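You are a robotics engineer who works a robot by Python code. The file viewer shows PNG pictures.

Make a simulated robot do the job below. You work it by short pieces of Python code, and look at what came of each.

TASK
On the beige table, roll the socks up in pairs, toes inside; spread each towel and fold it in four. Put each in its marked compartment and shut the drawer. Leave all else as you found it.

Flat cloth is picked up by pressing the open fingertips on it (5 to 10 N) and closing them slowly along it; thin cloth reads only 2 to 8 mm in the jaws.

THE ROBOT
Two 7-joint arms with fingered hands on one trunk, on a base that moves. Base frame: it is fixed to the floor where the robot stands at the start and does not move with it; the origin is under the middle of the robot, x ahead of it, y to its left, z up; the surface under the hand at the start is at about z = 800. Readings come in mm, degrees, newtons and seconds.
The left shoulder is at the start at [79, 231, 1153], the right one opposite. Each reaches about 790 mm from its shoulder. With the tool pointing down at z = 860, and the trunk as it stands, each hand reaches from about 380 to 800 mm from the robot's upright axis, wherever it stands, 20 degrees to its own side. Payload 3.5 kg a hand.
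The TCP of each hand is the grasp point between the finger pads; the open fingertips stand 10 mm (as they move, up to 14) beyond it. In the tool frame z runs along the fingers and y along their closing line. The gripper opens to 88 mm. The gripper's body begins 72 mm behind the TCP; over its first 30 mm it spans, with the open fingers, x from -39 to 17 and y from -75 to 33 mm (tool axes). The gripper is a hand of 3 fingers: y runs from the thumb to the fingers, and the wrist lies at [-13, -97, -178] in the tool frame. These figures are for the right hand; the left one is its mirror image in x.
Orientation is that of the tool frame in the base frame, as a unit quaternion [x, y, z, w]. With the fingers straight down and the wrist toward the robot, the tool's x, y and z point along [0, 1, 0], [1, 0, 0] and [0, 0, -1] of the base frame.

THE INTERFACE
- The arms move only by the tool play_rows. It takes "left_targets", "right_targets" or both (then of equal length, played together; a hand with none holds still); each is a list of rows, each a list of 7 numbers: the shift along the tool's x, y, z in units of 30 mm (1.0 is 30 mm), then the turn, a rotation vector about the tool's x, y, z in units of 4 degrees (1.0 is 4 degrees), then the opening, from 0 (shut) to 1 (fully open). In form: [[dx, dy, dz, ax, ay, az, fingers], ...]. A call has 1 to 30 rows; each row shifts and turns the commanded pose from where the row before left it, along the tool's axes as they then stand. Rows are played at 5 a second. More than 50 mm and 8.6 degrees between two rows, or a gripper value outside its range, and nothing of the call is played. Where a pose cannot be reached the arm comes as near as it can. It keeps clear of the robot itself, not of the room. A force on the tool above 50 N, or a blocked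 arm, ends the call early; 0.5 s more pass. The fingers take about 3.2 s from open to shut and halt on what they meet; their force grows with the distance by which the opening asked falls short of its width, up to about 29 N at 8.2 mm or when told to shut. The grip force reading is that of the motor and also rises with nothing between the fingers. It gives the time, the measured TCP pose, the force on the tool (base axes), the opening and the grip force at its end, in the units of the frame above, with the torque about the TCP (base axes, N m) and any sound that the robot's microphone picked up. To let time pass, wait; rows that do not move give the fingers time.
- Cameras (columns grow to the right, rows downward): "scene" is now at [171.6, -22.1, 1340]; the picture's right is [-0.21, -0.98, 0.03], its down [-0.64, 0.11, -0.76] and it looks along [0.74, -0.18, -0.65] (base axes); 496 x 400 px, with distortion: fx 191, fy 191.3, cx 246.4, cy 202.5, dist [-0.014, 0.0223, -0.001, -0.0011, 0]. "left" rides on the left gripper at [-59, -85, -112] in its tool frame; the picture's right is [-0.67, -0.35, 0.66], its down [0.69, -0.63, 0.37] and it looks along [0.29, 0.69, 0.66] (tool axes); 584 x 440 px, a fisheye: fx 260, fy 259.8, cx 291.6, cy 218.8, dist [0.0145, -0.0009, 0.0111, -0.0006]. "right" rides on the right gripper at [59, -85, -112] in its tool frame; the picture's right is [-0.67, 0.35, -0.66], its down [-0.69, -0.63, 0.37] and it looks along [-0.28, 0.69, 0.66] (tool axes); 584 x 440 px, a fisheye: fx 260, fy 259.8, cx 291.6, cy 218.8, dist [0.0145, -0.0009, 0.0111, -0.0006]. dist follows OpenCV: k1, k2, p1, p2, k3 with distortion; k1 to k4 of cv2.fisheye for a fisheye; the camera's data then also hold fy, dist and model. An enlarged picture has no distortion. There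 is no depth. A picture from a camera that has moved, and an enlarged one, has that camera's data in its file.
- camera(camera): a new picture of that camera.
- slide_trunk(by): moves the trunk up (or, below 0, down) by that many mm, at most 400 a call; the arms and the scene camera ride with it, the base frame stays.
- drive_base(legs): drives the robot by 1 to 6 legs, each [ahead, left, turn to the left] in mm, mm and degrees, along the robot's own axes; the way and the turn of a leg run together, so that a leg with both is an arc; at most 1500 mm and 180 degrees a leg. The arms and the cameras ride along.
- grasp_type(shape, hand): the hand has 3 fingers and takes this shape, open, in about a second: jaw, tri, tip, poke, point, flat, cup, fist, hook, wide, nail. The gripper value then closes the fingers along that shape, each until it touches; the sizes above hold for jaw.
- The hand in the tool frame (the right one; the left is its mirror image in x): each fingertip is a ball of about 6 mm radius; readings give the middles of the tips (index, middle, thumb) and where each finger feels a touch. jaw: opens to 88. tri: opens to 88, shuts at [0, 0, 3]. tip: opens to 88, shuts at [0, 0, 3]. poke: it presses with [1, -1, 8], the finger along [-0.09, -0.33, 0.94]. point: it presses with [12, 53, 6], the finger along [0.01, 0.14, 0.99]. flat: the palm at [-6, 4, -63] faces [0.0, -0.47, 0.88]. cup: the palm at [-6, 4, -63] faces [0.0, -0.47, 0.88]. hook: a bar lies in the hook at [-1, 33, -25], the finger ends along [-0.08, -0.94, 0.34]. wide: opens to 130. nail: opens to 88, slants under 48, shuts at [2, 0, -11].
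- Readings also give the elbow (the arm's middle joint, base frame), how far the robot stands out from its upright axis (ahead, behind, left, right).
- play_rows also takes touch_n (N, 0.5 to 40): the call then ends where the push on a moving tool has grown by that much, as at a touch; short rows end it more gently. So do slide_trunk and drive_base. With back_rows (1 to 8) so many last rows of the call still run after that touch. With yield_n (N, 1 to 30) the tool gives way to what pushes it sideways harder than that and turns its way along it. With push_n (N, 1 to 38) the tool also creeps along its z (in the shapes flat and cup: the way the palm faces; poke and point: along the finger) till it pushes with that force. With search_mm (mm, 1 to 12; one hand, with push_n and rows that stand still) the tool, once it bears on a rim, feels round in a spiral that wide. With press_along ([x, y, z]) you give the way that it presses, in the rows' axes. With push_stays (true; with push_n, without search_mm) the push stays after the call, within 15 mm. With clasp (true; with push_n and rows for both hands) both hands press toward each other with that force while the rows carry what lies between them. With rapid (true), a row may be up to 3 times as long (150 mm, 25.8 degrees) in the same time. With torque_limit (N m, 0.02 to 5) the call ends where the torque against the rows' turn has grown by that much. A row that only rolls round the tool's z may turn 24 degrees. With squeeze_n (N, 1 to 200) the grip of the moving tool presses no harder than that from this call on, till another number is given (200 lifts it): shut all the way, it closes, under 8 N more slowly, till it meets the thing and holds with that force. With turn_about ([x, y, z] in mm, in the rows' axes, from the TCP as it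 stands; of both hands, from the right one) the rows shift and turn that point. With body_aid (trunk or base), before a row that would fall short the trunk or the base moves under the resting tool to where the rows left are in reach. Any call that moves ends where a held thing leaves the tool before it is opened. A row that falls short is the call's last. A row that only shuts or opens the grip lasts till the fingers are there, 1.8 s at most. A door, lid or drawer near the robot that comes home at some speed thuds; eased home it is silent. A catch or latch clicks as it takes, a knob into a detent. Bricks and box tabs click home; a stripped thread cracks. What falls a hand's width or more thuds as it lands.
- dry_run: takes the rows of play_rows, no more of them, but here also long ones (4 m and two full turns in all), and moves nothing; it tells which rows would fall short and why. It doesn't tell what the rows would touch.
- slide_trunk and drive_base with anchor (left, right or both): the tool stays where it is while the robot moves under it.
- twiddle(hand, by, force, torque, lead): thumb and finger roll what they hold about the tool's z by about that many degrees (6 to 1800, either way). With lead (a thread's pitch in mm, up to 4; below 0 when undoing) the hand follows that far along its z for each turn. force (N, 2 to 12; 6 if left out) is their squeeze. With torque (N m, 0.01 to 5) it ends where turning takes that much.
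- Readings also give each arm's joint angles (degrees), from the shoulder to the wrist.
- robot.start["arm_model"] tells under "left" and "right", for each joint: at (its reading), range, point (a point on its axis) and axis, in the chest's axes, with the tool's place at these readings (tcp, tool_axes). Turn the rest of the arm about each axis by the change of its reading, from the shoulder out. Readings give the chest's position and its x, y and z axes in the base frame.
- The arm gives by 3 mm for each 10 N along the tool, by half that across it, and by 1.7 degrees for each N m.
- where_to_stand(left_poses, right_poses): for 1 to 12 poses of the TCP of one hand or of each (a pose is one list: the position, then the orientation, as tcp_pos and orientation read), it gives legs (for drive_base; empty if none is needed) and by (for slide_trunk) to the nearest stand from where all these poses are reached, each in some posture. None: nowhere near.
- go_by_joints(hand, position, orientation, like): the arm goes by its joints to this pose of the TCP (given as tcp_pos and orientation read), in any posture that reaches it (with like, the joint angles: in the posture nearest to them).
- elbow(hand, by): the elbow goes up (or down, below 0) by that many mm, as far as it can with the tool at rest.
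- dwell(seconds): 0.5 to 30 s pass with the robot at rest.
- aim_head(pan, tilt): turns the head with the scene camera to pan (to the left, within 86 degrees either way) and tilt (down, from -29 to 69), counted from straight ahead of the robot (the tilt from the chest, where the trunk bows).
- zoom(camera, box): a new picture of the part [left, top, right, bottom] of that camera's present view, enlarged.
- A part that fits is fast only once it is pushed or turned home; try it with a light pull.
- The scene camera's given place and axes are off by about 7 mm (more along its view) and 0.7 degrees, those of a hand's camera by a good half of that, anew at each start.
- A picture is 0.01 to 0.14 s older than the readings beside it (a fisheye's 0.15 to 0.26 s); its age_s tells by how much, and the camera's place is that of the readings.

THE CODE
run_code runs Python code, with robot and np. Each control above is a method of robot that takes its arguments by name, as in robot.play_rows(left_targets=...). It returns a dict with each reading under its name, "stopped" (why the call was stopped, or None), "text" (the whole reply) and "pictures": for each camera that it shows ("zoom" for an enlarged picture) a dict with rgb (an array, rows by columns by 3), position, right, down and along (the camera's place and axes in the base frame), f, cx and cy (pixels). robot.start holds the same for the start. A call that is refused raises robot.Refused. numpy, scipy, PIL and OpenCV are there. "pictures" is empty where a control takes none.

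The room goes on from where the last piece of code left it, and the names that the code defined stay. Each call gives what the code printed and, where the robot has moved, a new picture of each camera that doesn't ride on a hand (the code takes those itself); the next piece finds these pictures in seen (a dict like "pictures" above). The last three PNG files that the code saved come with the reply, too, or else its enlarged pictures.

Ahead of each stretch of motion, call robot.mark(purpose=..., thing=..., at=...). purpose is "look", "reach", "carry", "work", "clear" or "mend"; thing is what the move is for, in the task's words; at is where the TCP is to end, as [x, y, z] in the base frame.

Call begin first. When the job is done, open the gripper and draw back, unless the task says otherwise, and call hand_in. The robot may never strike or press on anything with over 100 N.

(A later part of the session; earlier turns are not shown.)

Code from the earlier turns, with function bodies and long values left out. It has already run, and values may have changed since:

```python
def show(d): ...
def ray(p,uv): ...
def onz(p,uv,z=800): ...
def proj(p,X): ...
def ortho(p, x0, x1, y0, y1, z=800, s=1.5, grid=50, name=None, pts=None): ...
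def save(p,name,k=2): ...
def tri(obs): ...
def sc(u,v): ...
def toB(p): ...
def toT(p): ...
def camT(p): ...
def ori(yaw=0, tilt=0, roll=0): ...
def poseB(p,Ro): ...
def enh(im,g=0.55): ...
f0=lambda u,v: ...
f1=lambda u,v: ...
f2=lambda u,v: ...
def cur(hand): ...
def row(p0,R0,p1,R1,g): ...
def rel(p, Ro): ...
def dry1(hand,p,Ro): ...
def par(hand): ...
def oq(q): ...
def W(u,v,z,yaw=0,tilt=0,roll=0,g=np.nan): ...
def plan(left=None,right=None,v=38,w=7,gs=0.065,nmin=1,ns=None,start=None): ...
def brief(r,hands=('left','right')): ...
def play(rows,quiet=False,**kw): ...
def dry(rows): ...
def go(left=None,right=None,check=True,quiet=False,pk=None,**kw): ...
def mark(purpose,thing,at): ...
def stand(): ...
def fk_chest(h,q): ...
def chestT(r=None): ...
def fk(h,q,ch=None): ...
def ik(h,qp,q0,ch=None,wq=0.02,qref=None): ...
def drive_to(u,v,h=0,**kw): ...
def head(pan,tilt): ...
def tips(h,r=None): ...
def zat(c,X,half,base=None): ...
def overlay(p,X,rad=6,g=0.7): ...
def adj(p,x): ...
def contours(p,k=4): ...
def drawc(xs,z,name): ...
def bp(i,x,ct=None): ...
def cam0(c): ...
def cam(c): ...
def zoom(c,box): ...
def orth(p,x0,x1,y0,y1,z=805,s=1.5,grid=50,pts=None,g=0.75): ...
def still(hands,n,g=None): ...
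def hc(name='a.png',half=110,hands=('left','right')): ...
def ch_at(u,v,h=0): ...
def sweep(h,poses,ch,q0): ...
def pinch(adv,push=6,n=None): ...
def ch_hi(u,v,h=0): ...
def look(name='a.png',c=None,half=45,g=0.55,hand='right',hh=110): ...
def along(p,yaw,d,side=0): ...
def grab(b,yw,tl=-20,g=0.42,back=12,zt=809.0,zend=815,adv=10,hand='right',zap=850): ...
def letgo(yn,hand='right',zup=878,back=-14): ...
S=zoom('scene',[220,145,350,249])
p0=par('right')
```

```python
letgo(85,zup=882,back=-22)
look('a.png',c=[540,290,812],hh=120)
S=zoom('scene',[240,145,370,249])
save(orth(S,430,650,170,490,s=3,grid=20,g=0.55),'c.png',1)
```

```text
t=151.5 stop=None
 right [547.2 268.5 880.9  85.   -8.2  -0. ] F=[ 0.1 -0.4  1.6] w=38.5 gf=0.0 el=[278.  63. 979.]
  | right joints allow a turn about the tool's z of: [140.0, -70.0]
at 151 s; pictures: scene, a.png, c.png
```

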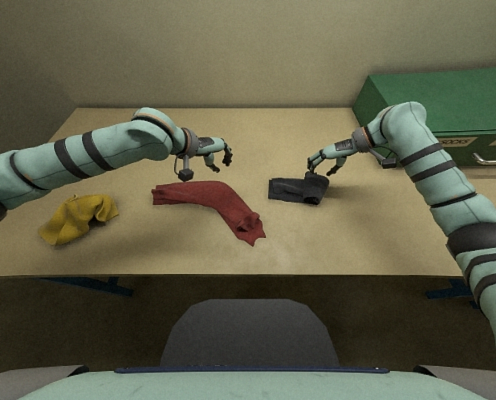

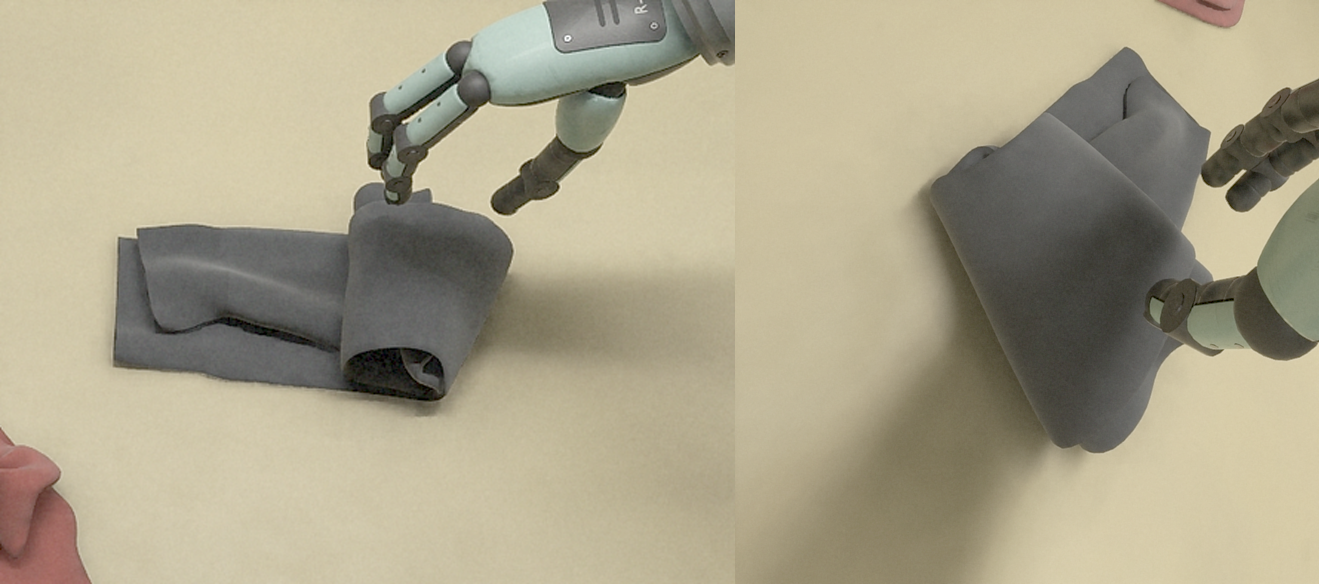

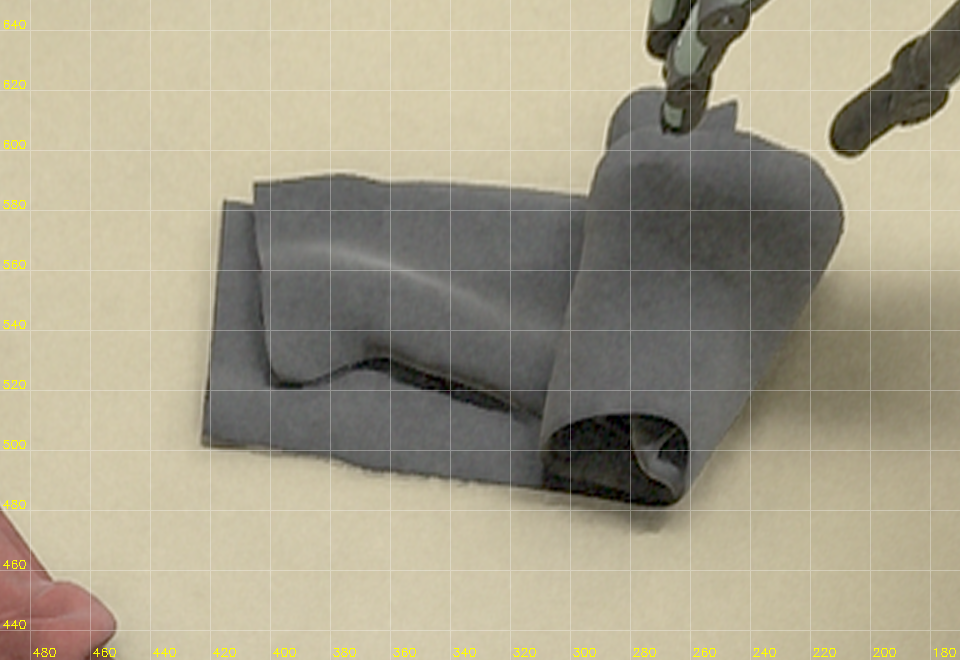

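```python
mark('work','black socks',[545,328,840])
grab([543,229],68,tl=-19,g=0.56,zend=816,adv=14,zap=856)
p0=par('right')
look('a.png',c=[540,265,815],hh=120)
go(right=[W(*along(p0,80,7),836,70,3),W(*along(p0,92,38),856,82,35),W(*along(p0,97,76),840,96,62)],v=9,w=6.5)
look('b.png',c=[540,320,820],hh=120)
```

```text
t=156.5 stop=None
 right [554.  256.  818.8  67.6 -19.   -0.2] F=[ 0.2 -2.1  7.6] w=9.2 gf=28.8 el=[224.  74. 919.]
  | left_mean force: [-0.53, 0.86, 0.66]
  | right_mean force: [-0.16, -2.09, 7.75]
  | right joints allow a turn about the tool's z of: [170.0, -200.0]
t=160.1 stop=None
 right [545.8 332.8 837.7  95.9  62.1  -0.1] F=[-0.8  2.3  1.4] w=1.1 gf=28.9 el=[ 380.  210. 1036.]
  | right joints allow a turn about the tool's z of: [170.0, -50.0]
at 160 s; pictures: scene, a.png, b.png
```

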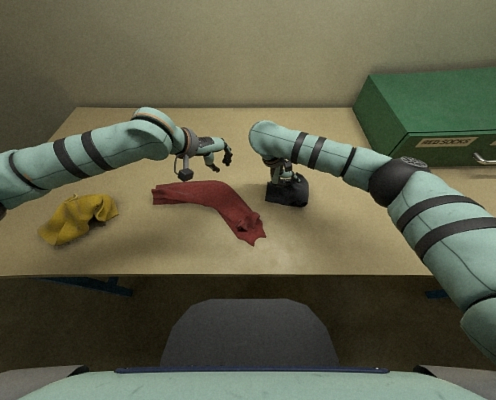

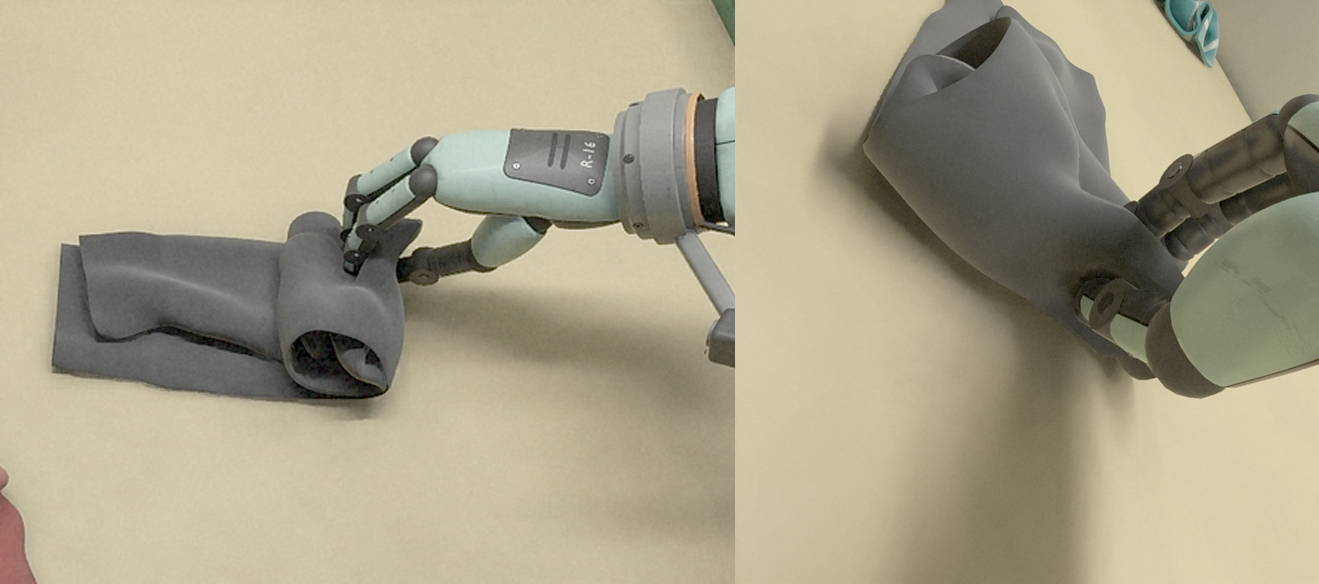

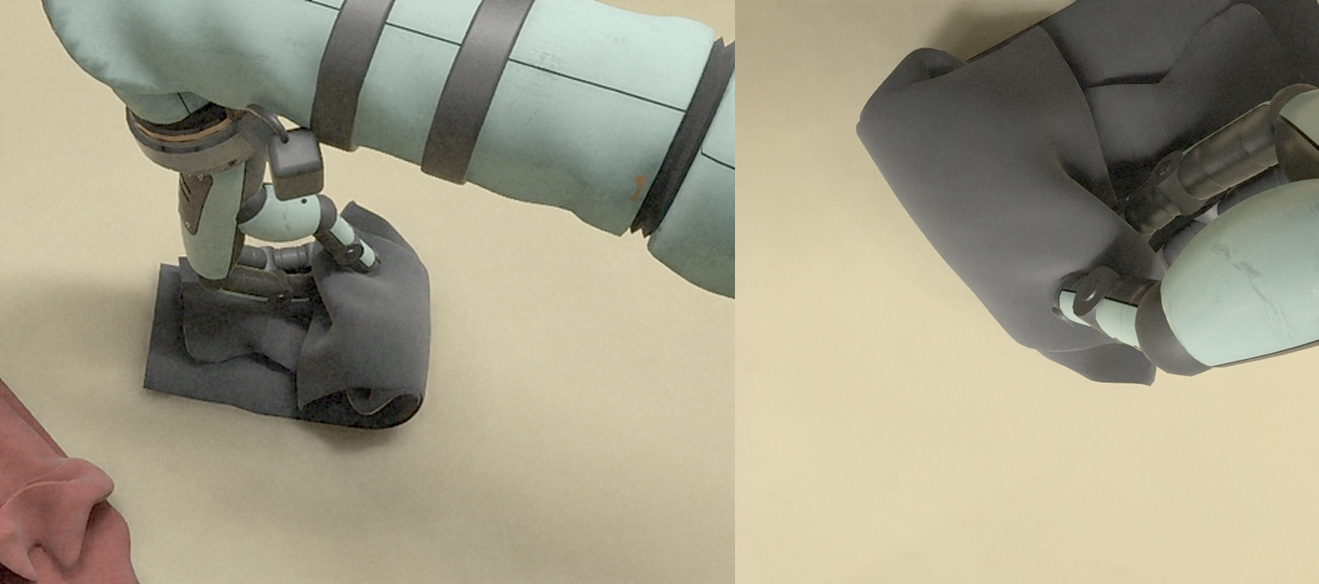

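```python
letgo(85,zup=886,back=-22)
look('a.png',c=[535,330,812],hh=120)
S=zoom('scene',[230,145,360,249])
save(orth(S,430,650,200,520,s=3,grid=20,g=0.55),'c.png',1)
```

```text
t=164.3 stop=None
 right [548.1 310.5 885.5  85.2  -8.3   0.1] F=[ 0.9 -1.6  1.5] w=38.9 gf=0.1 el=[290.  91. 964.]
  | right joints allow a turn about the tool's z of: [130.0, -70.0]
at 164 s; pictures: scene, a.png, c.png
```

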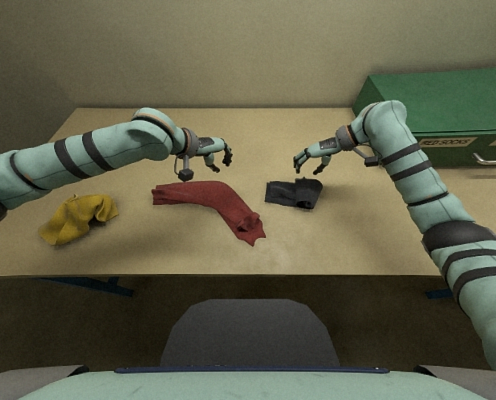

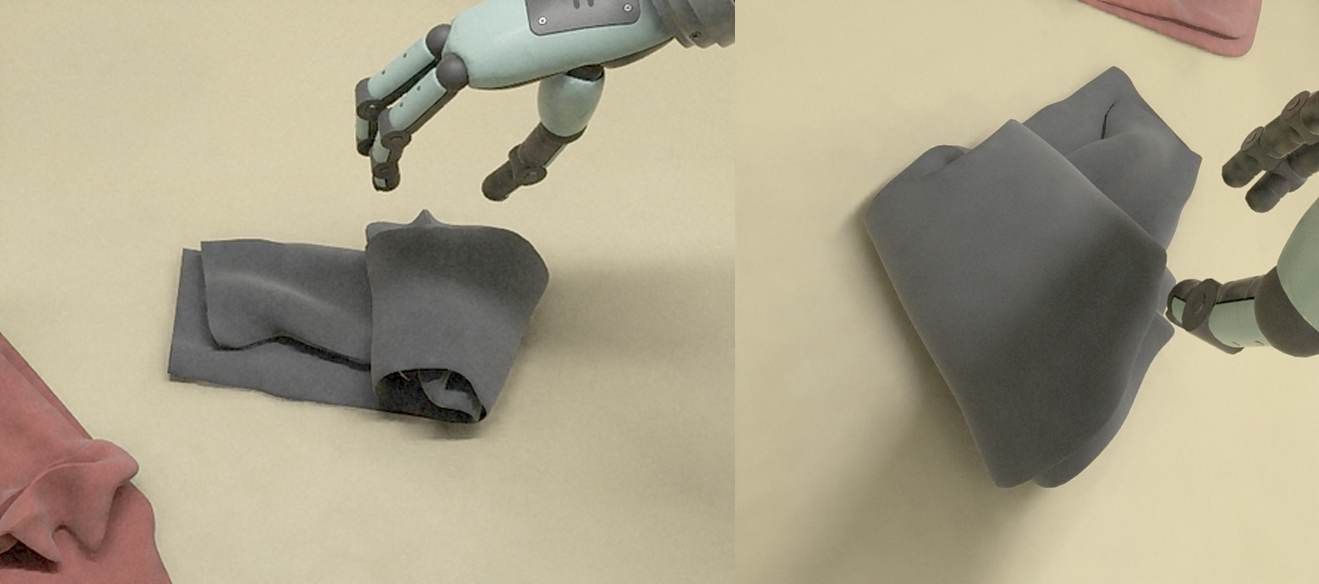

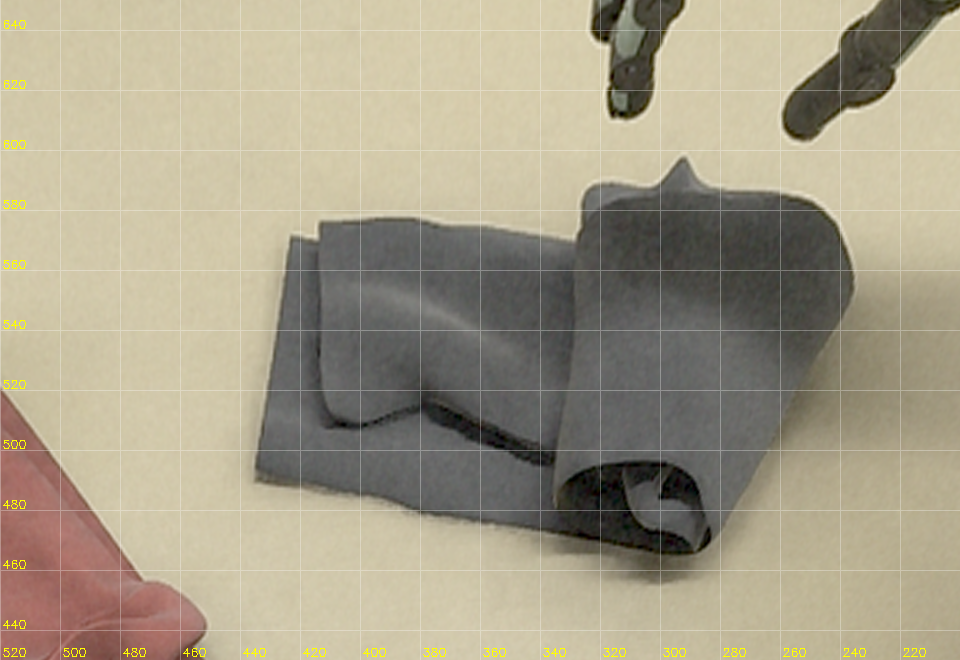

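```python
mark('mend','black socks',[531,386,838])
grab([514,258],66,tl=-20,g=0.46,zend=816,adv=10,zap=856)
p0=par('right')
look('a.png',c=[525,290,815],hh=120)
go(right=[W(524,290,842,68,0),W(526,332,866,80,35),W(531,388,840,96,64)],v=9,w=6.5)
look('b.png',c=[530,365,820],hh=120)
```

```text
t=169.2 stop=None
 right [521.7 277.4 819.1  65.9 -19.8   0.1] F=[-0.1 -2.6  6.1] w=6.4 gf=29.5 el=[192.  86. 893.]
  | left_mean force: [-0.97, 0.52, 0.35]
  | right_mean force: [-0.46, -2.52, 5.88]
  | right joints allow a turn about the tool's z of: [120.0, -210.0]
NOT PLAYED right hand would fall short: row 16 (row 16: the arm would meet the other arm; short by 9.0 mm and 3.0 degrees; the last pose is in reach with the trunk moved by -50.0 mm; with body_aid the robot looks for a place from which the rows are in reach)
Traceback (most recent call last):
  File "code61", line 6, in <module>
    go(right=[W(524,290,842,68,0),W(526,332,866,80,35),W(531,388,840,96,64)],v=9,w=6.5)
    ~~^^^^^^^^^^^^^^^^^^^^^^^^^^^^^^^^^^^^^^^^^^^^^^^^^^^^^^^^^^^^^^^^^^^^^^^^^^^^^^^^^
  File "code14", line 78, in go
    if not ok: print('NOT PLAYED',t); raise RuntimeError('unreachable')
                                      ^^^^^^^^^^^^^^^^^^^^^^^^^^^^^^^^^
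RuntimeError: unreachable
at 169 s; pictures: scene, a.png
```

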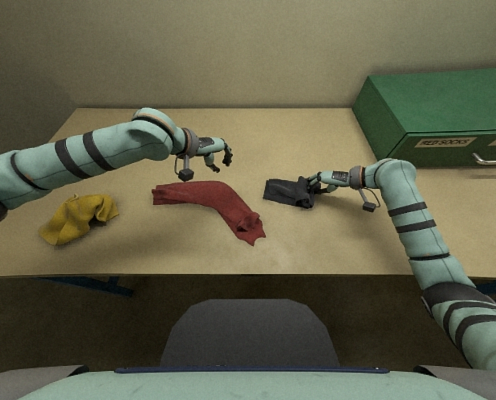

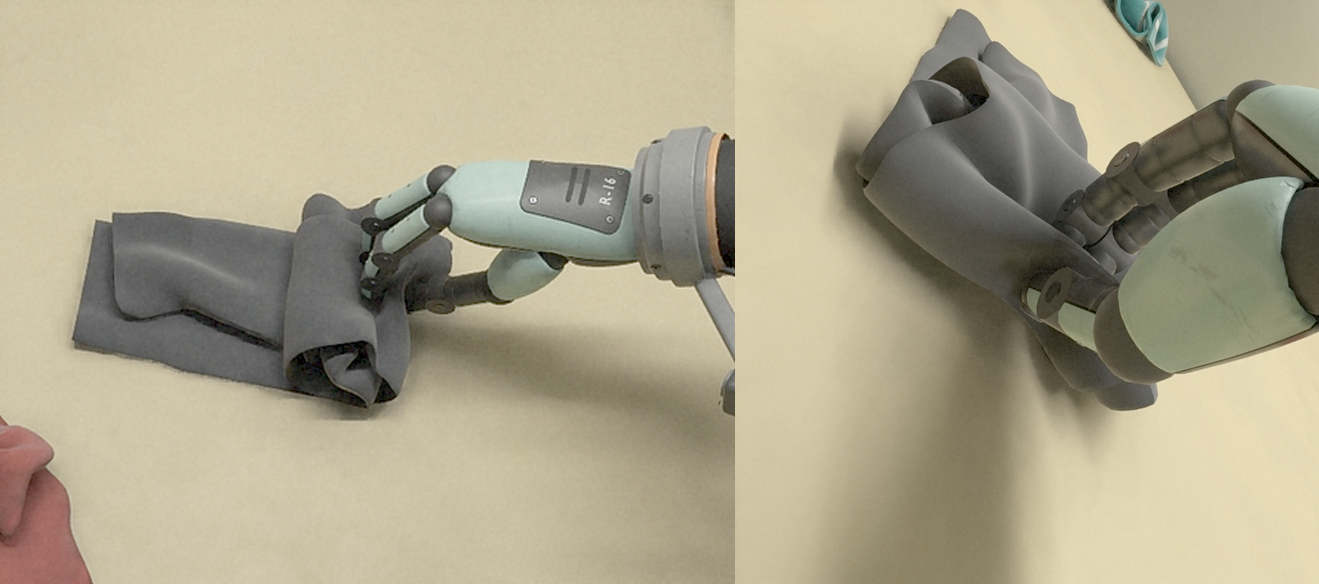

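```python
go(left=[W(510,620,935,-42,-8),W(490,700,950,-32,-5),W(480,760,960,-25,0)],right=[W(524,290,842,68,0),W(526,332,866,80,35),W(531,388,840,96,64)],v=14,w=6.5)
look('b.png',c=[530,365,820],hh=120)
```

```text
t=173.5 stop=None
 left [480.6 760.2 959.4 -24.9  -0.1  -0.1] F=[-1.   0.6  2.1] w=16.5 gf=0.1 el=[ 185. 1006. 1171.]
 right [531.4 389.5 837.8  96.   64.1   0.1] F=[-0.6  2.   1.4] w=0.4 gf=28.8 el=[ 381.  262. 1034.]
  | left joints allow a turn about the tool's z of: [100.0, -80.0]
  | right joints allow a turn about the tool's z of: [130.0, -40.0]
at 174 s; pictures: scene, b.png
```

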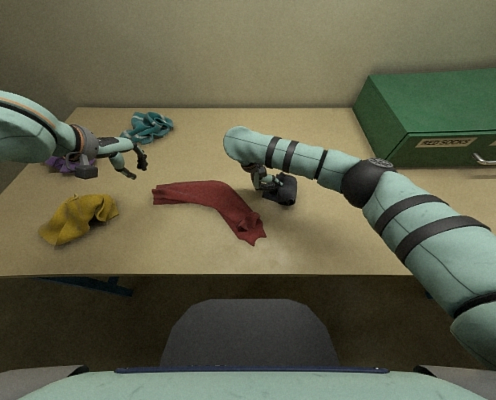

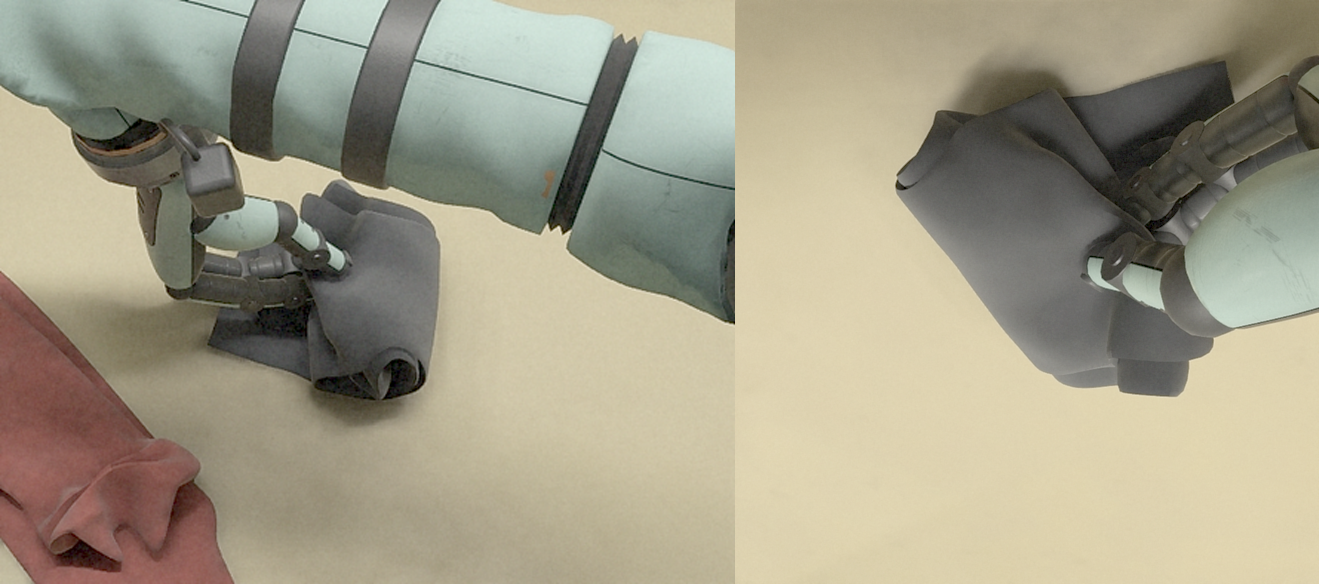

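```python
p=par('right')
go(right=[W(*along(p,88,16),834,94,62)],v=8)
letgo(85,zup=886,back=-30)
look('a.png',c=[530,385,812],hh=120)
S=zoom('scene',[215,145,345,249])
save(orth(S,430,650,240,560,s=3,grid=20,g=0.55),'c.png',1)
```

```text
t=174.8 stop=None
 right [532.2 405.3 833.8  94.1  62.   -0.4] F=[-0.4  2.   0.6] w=0.4 gf=28.4 el=[ 379.  275. 1032.]
  | right joints allow a turn about the tool's z of: [130.0, -30.0]
t=178.8 stop=None
 right [534.4 373.7 886.6  84.6  -8.    0.1] F=[ 0.2 -1.1  1.9] w=38.7 gf=0.1 el=[298. 126. 944.]
  | right joints allow a turn about the tool's z of: [140.0, -90.0]
at 179 s; pictures: scene, a.png, c.png
```

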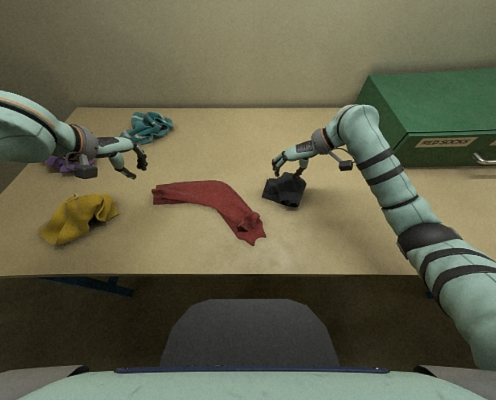

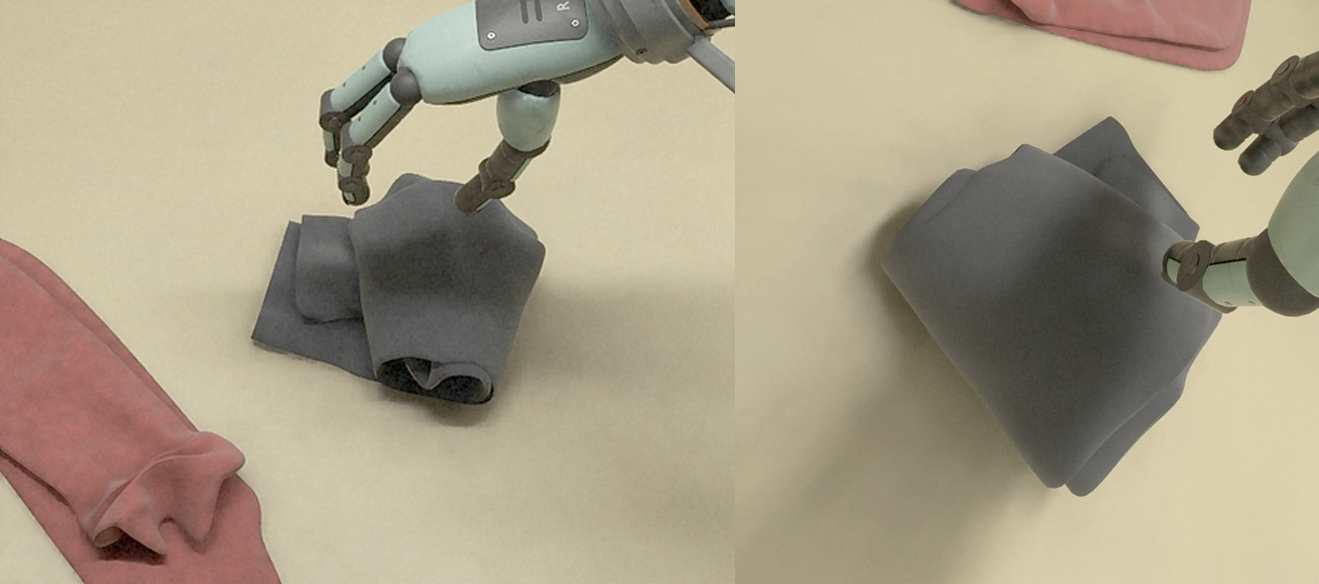

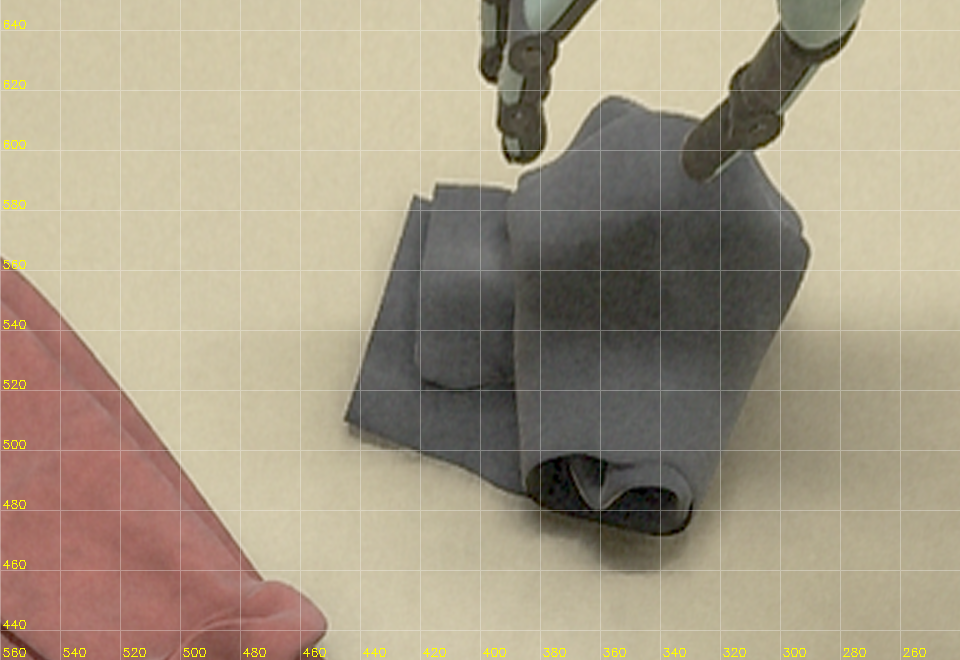

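```python
mark('work','black socks',[545,410,838])
grab([530,306],76,tl=-12,g=0.92,back=11,zend=817,adv=22,zap=862)
look('a.png',c=[535,360,820],hh=120)
```

```text
t=186.4 stop=None
 right [543.2 360.8 817.6  76.2 -11.8   0.1] F=[ 0.4 -1.9  4.5] w=11.7 gf=29.3 el=[259. 140. 901.]
  | left_mean force: [-0.47, -0.44, 2.33]
  | right_mean force: [-0.11, -1.75, 4.17]
  | right joints allow a turn about the tool's z of: [120.0, -210.0]
at 186 s; pictures: scene, a.png
```

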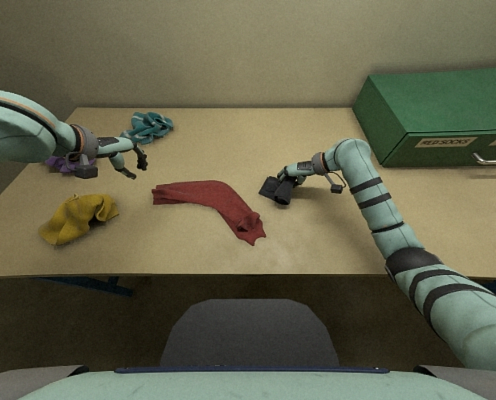

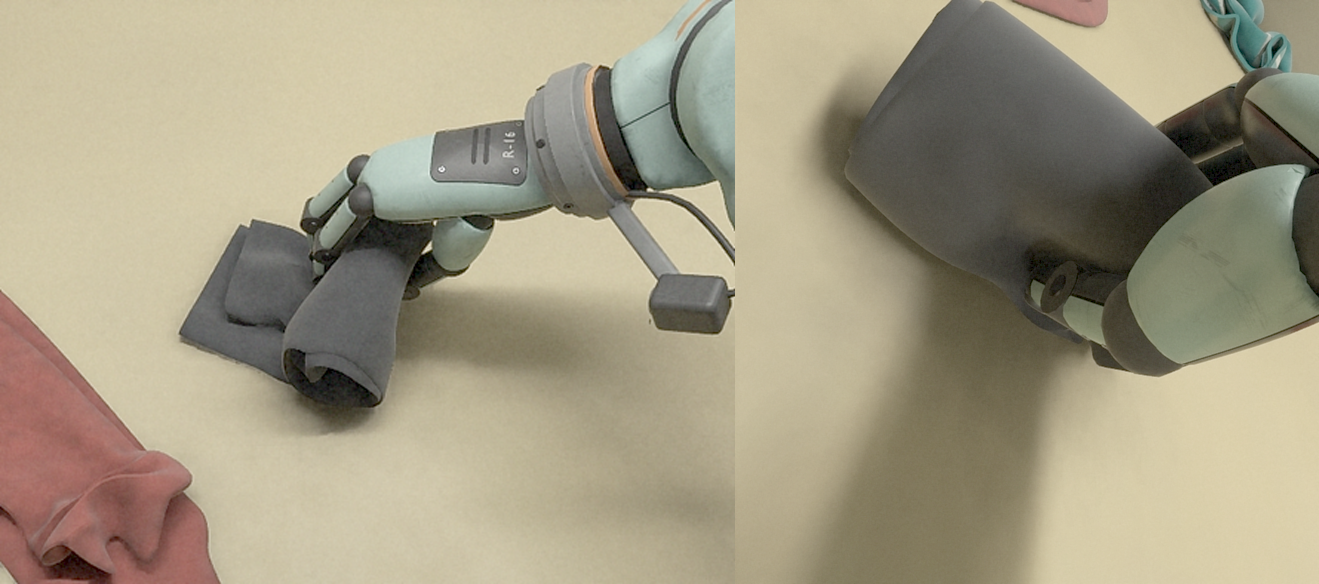

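```python
p0=par('right')
go(right=[W(*along(p0,74,4),826,76,10),W(*along(p0,74,16),837,76,40),W(*along(p0,74,36),836,76,68)],v=9,w=6.5)
look('b.png',c=[548,400,820],hh=120)
```

```text
t=189.5 stop=None
 right [553.9 396.5 834.8  75.9  67.9  -0.2] F=[-1.2  2.5  1.4] w=8.6 gf=29.3 el=[ 370.  344. 1049.]
  | right joints allow a turn about the tool's z of: [110.0, 0.0]
at 190 s; pictures: scene, b.png
```

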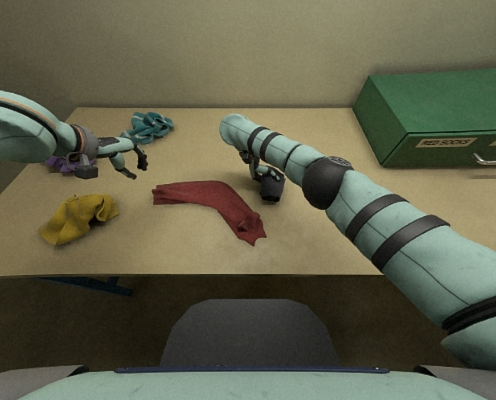

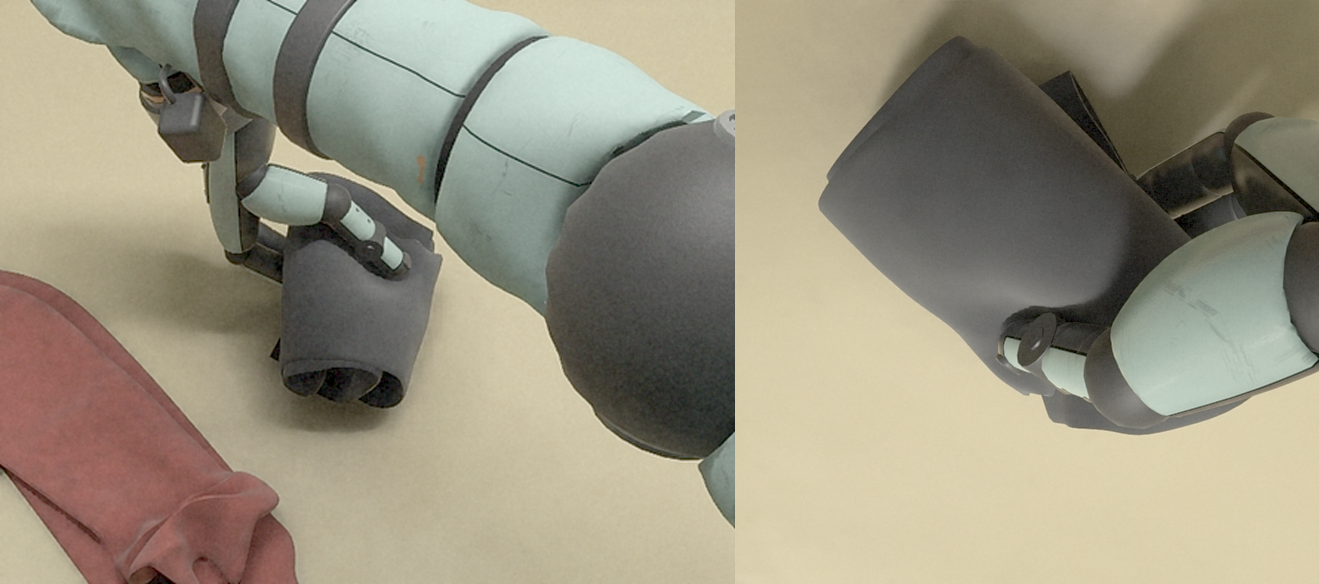

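```python
p=par('right');y=p[3]
mark('clear','black socks',[500,440,900])
go(right=[W(*along(p,y,2),843,y,64,g=0.38),W(*along(p,y,28),848,y,60,g=0.45),W(*along(p,y,62),872,y,48,g=0.5),W(520,450,905,60,0,g=0.5)],v=11,w=6.5)
look('a.png',c=[555,410,815],hh=120)
S=zoom('scene',[205,145,335,249])
save(orth(S,430,650,280,600,s=3,grid=20,g=0.55),'c.png',1)
```

```text
t=194.3 stop=None
 right [519.1 449.3 905.6  60.2  -0.1   0.1] F=[-0.2 -1.   0.4] w=42.7 gf=0.1 el=[324. 147. 965.]
  | right joints allow a turn about the tool's z of: [80.0, -110.0]
at 194 s; pictures: scene, a.png, c.png
```

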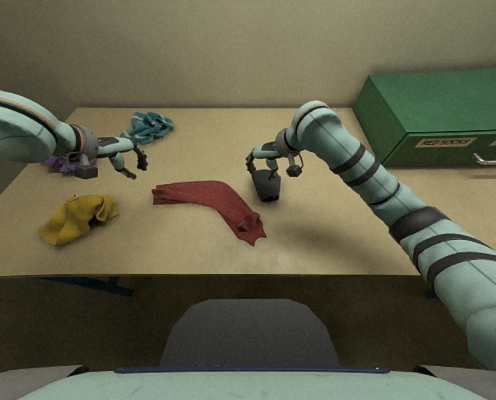

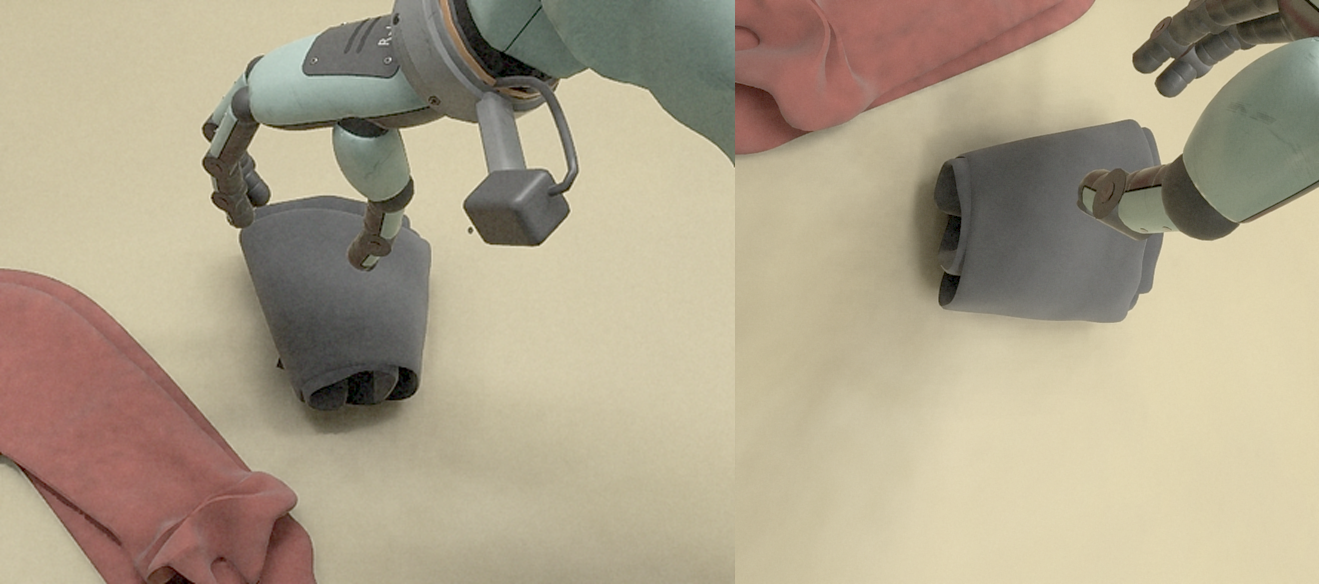

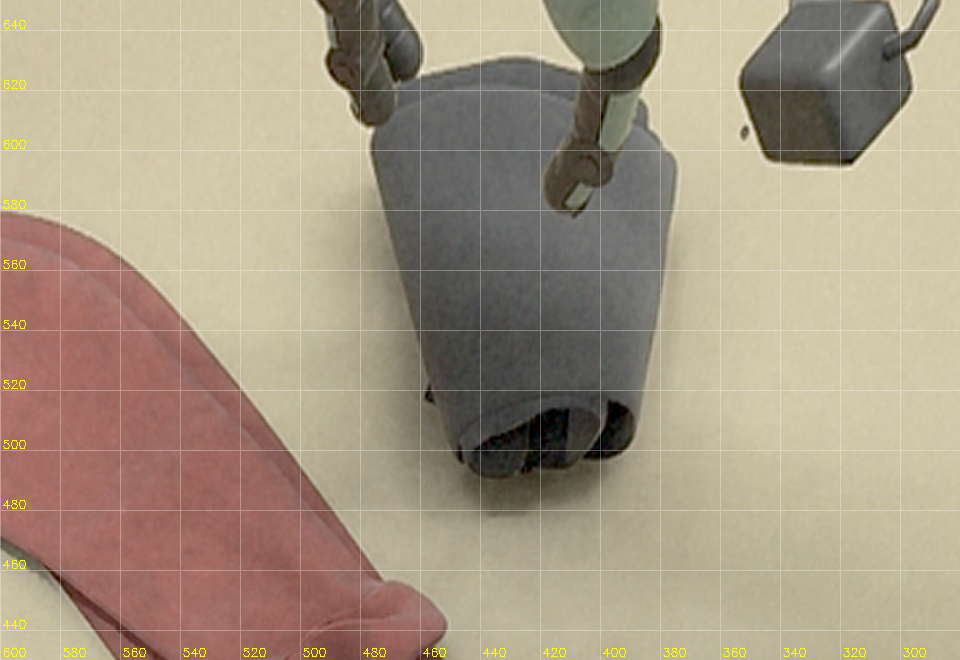

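```python
mark('reach','red socks',[392,478,814])
drive_to(10,735,0,anchor='right')
go(right=[W(400,480,875,35,-4,g=0.32)])
S=zoom('scene',[215,150,375,278])
save(orth(S,310,640,400,850,s=2.2,grid=20,g=0.7),'c.png',1)
look('a.png',c=[400,485,812],hh=120,g=0.7)
save(orth(cam('right'),320,500,400,580,s=4,grid=20,g=0.7),'b.png',1)
```

```text
stand [  5.8 740.4   0.1]
t=200.2 stop=None
 left [ 471.8 1012.7  959.7  -25.2   -0.1   -0.1] F=[0.6 0.4 0.8] w=16.5 gf=0.1 el=[ 178. 1262. 1171.]
 right [518.6 445.6 905.4  60.2  -0.1   0.1] F=[-0.5  0.   1.4] w=42.7 gf=0.1 el=[221. 275. 987.]
t=201.4 stop=None
 right [399.8 480.1 875.7  34.9  -4.3  -0.2] F=[ 0.5 -1.1  0.5] w=26.6 gf=0.0 el=[ 92. 258. 944.]
  | right joints allow a turn about the tool's z of: [40.0, -270.0]
at 201 s; pictures: scene, c.png, a.png, b.png
```

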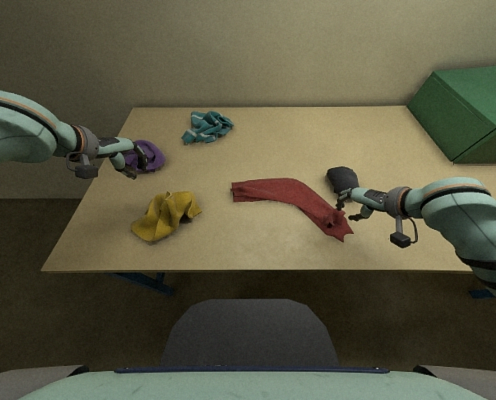

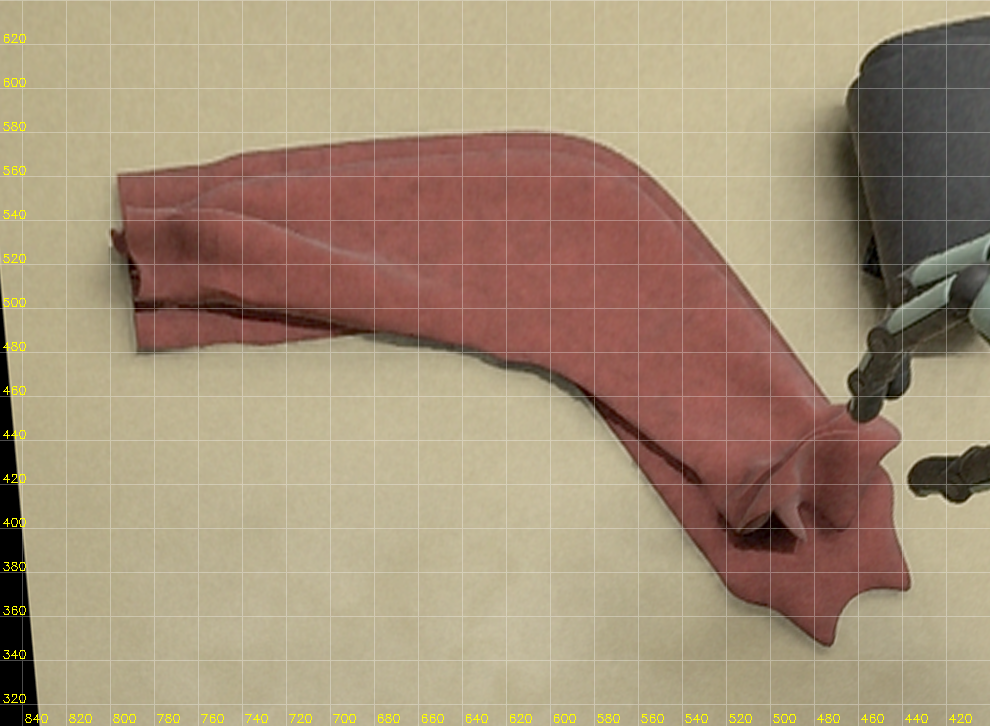

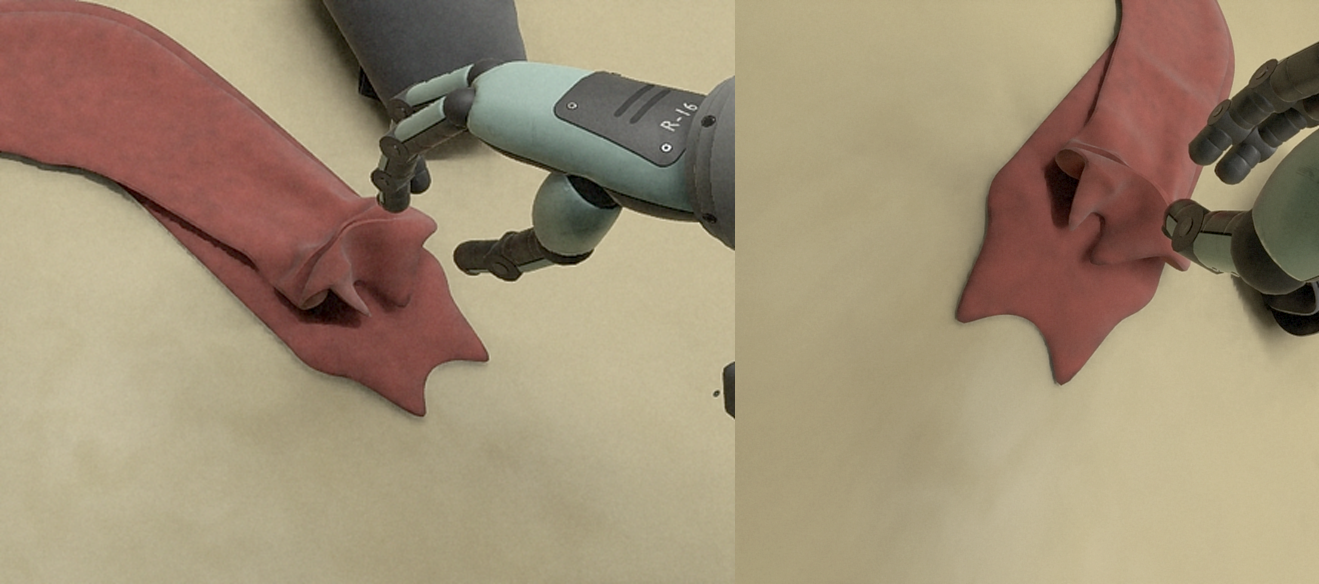

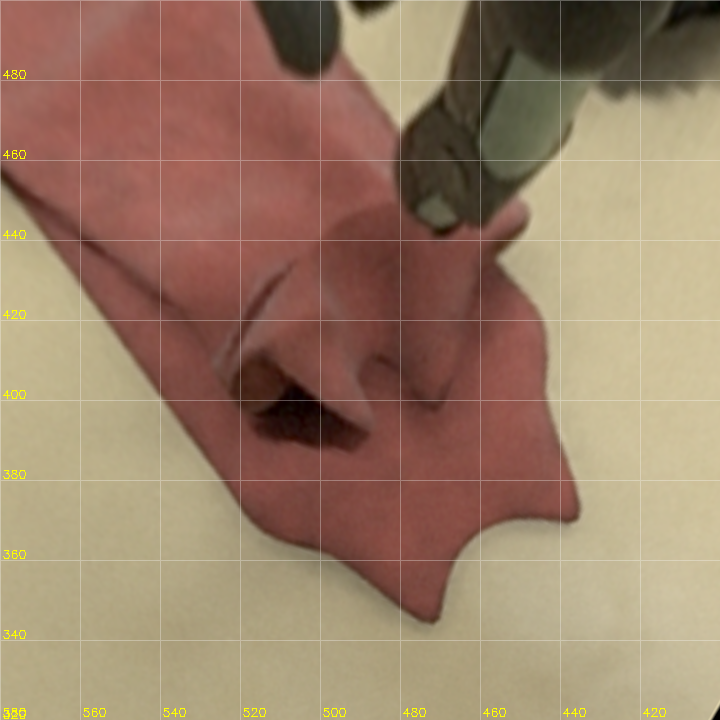

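```python
mark('work','red socks',[450,523,830])
go(right=[W(381,470.5,832,37,-4,g=0.3),W(381,470.5,814,37,-4,g=0.3)],v=[18,8])
r=play(still(['right'],4),push_n=6,quiet=True)
r=pinch({'right':8})
p0=par('right')
go(right=[W(*along(p0,37,5),835,37,12),W(*along(p0,37,40),849,37,38),W(*along(p0,37,80),829,38,54)],v=10,w=6)
look(c=[430,510,815],hh=120,g=0.7)
```

```text
t=203.3 stop=None
 right [381.4 472.1 813.2  36.9  -3.7   0.2] F=[ 0.2 -1.6  2.6] w=26.0 gf=0.0 el=[ 47. 281. 917.]
  | right joints allow a turn about the tool's z of: [100.0, -260.0]
t=206.7 stop=None
 right [388.4 477.2 811.8  36.9  -3.9  -0. ] F=[ 0.6 -0.2  6. ] w=13.2 gf=11.0 el=[ 55. 283. 914.]
  | left_mean force: [0.22, 0.75, 0.96]
  | right_mean force: [0.49, -0.31, 5.73]
  | right joints allow a turn about the tool's z of: [100.0, -260.0]
t=209.8 stop=None
 right [451.3 525.6 827.1  38.3  54.2   0.2] F=[-0.4  0.9  2.9] w=0.0 gf=3.6 el=[ 327.  360. 1023.]
  | right joints allow a turn about the tool's z of: [110.0, -60.0]
at 210 s; pictures: scene, a.png
```

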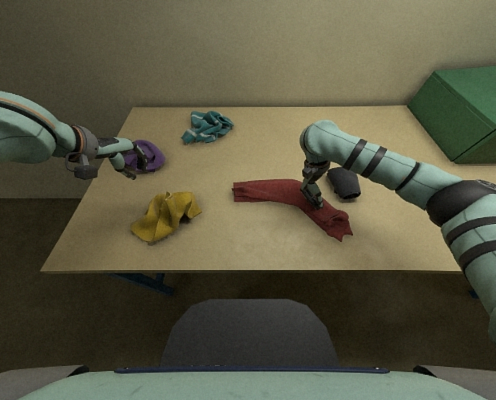

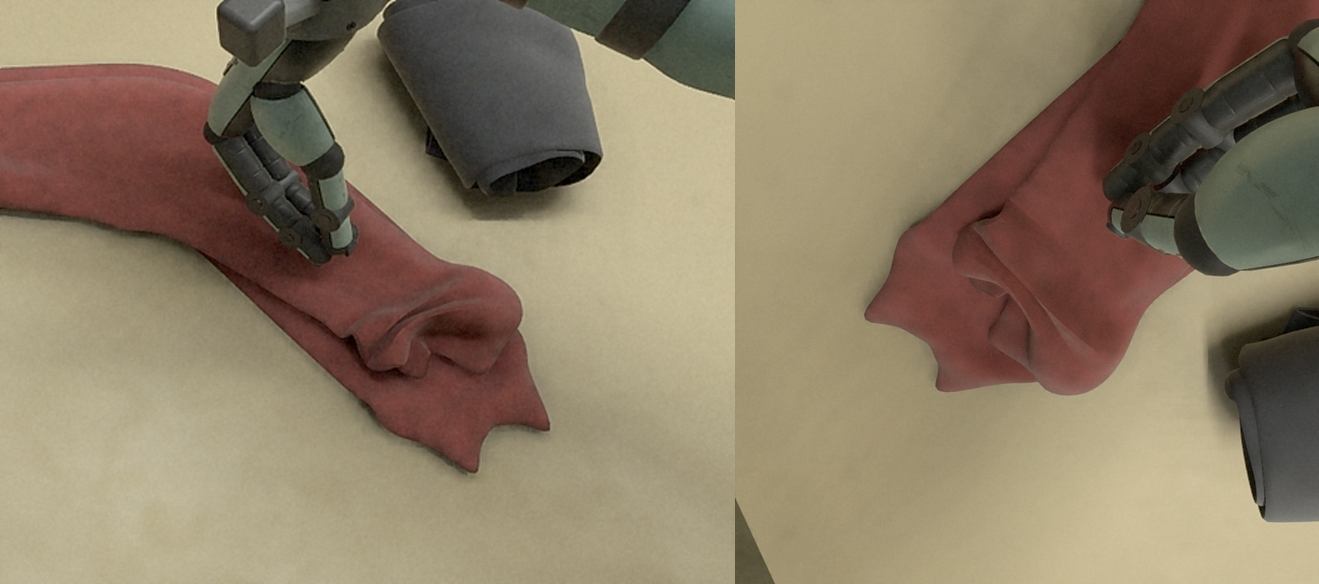

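```python
mark('mend','red socks',[388,476,812])
go(right=[W(440,516,850,37,35,g=0.15),W(384,472,845,37,-4,g=0.36),W(380,469.5,814,37,-4,g=0.36)],v=[12,16,9],w=7)
r=play(still(['right'],4),push_n=6)
look('a.png',c=[390,477,812],hh=90,g=0.7,half=30)
r=pinch({'right':9},n=9)
look('b.png',c=[390,477,812],hh=90,g=0.7,half=30)
print(r['right_fingertips'])
```

```text
t=213.1 stop=None
 right [380.1 469.2 813.4  37.1  -4.1   0.1] F=[-0.4 -0.9  2.4] w=30.4 gf=0.1 el=[ 43. 282. 915.]
  | right joints allow a turn about the tool's z of: [100.0, -260.0]
t=214.2 stop=None
 right [379.9 469.4 811.8  37.1  -4.1   0.1] F=[ 0.1 -0.9  3.3] w=30.8 gf=0.0 el=[ 42. 283. 915.]
  | left_mean force: [-0.4, 1.49, 1.25]
  | right_mean force: [-0.23, -0.9, 2.65]
  | right_touch: [-, -, [2.5, -24.6, 10.6]]
  | right joints allow a turn about the tool's z of: [100.0, -260.0]
t=216.8 stop=None
 right [387.6 474.7 810.3  37.1  -4.1   0. ] F=[-0.4 -1.4  5.6] w=5.5 gf=28.9 el=[ 52. 285. 912.]
  | left_mean force: [-0.41, 1.47, 1.24]
  | right_mean force: [-0.8, -0.97, 5.42]
  | right joints allow a turn about the tool's z of: [100.0, -260.0]
[[5.9, 7.0, 3.5], [-9.1, 7.5, 2.2], [0.1, -2.5, 0.7]]
at 217 s; pictures: scene, a.png, b.png
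```

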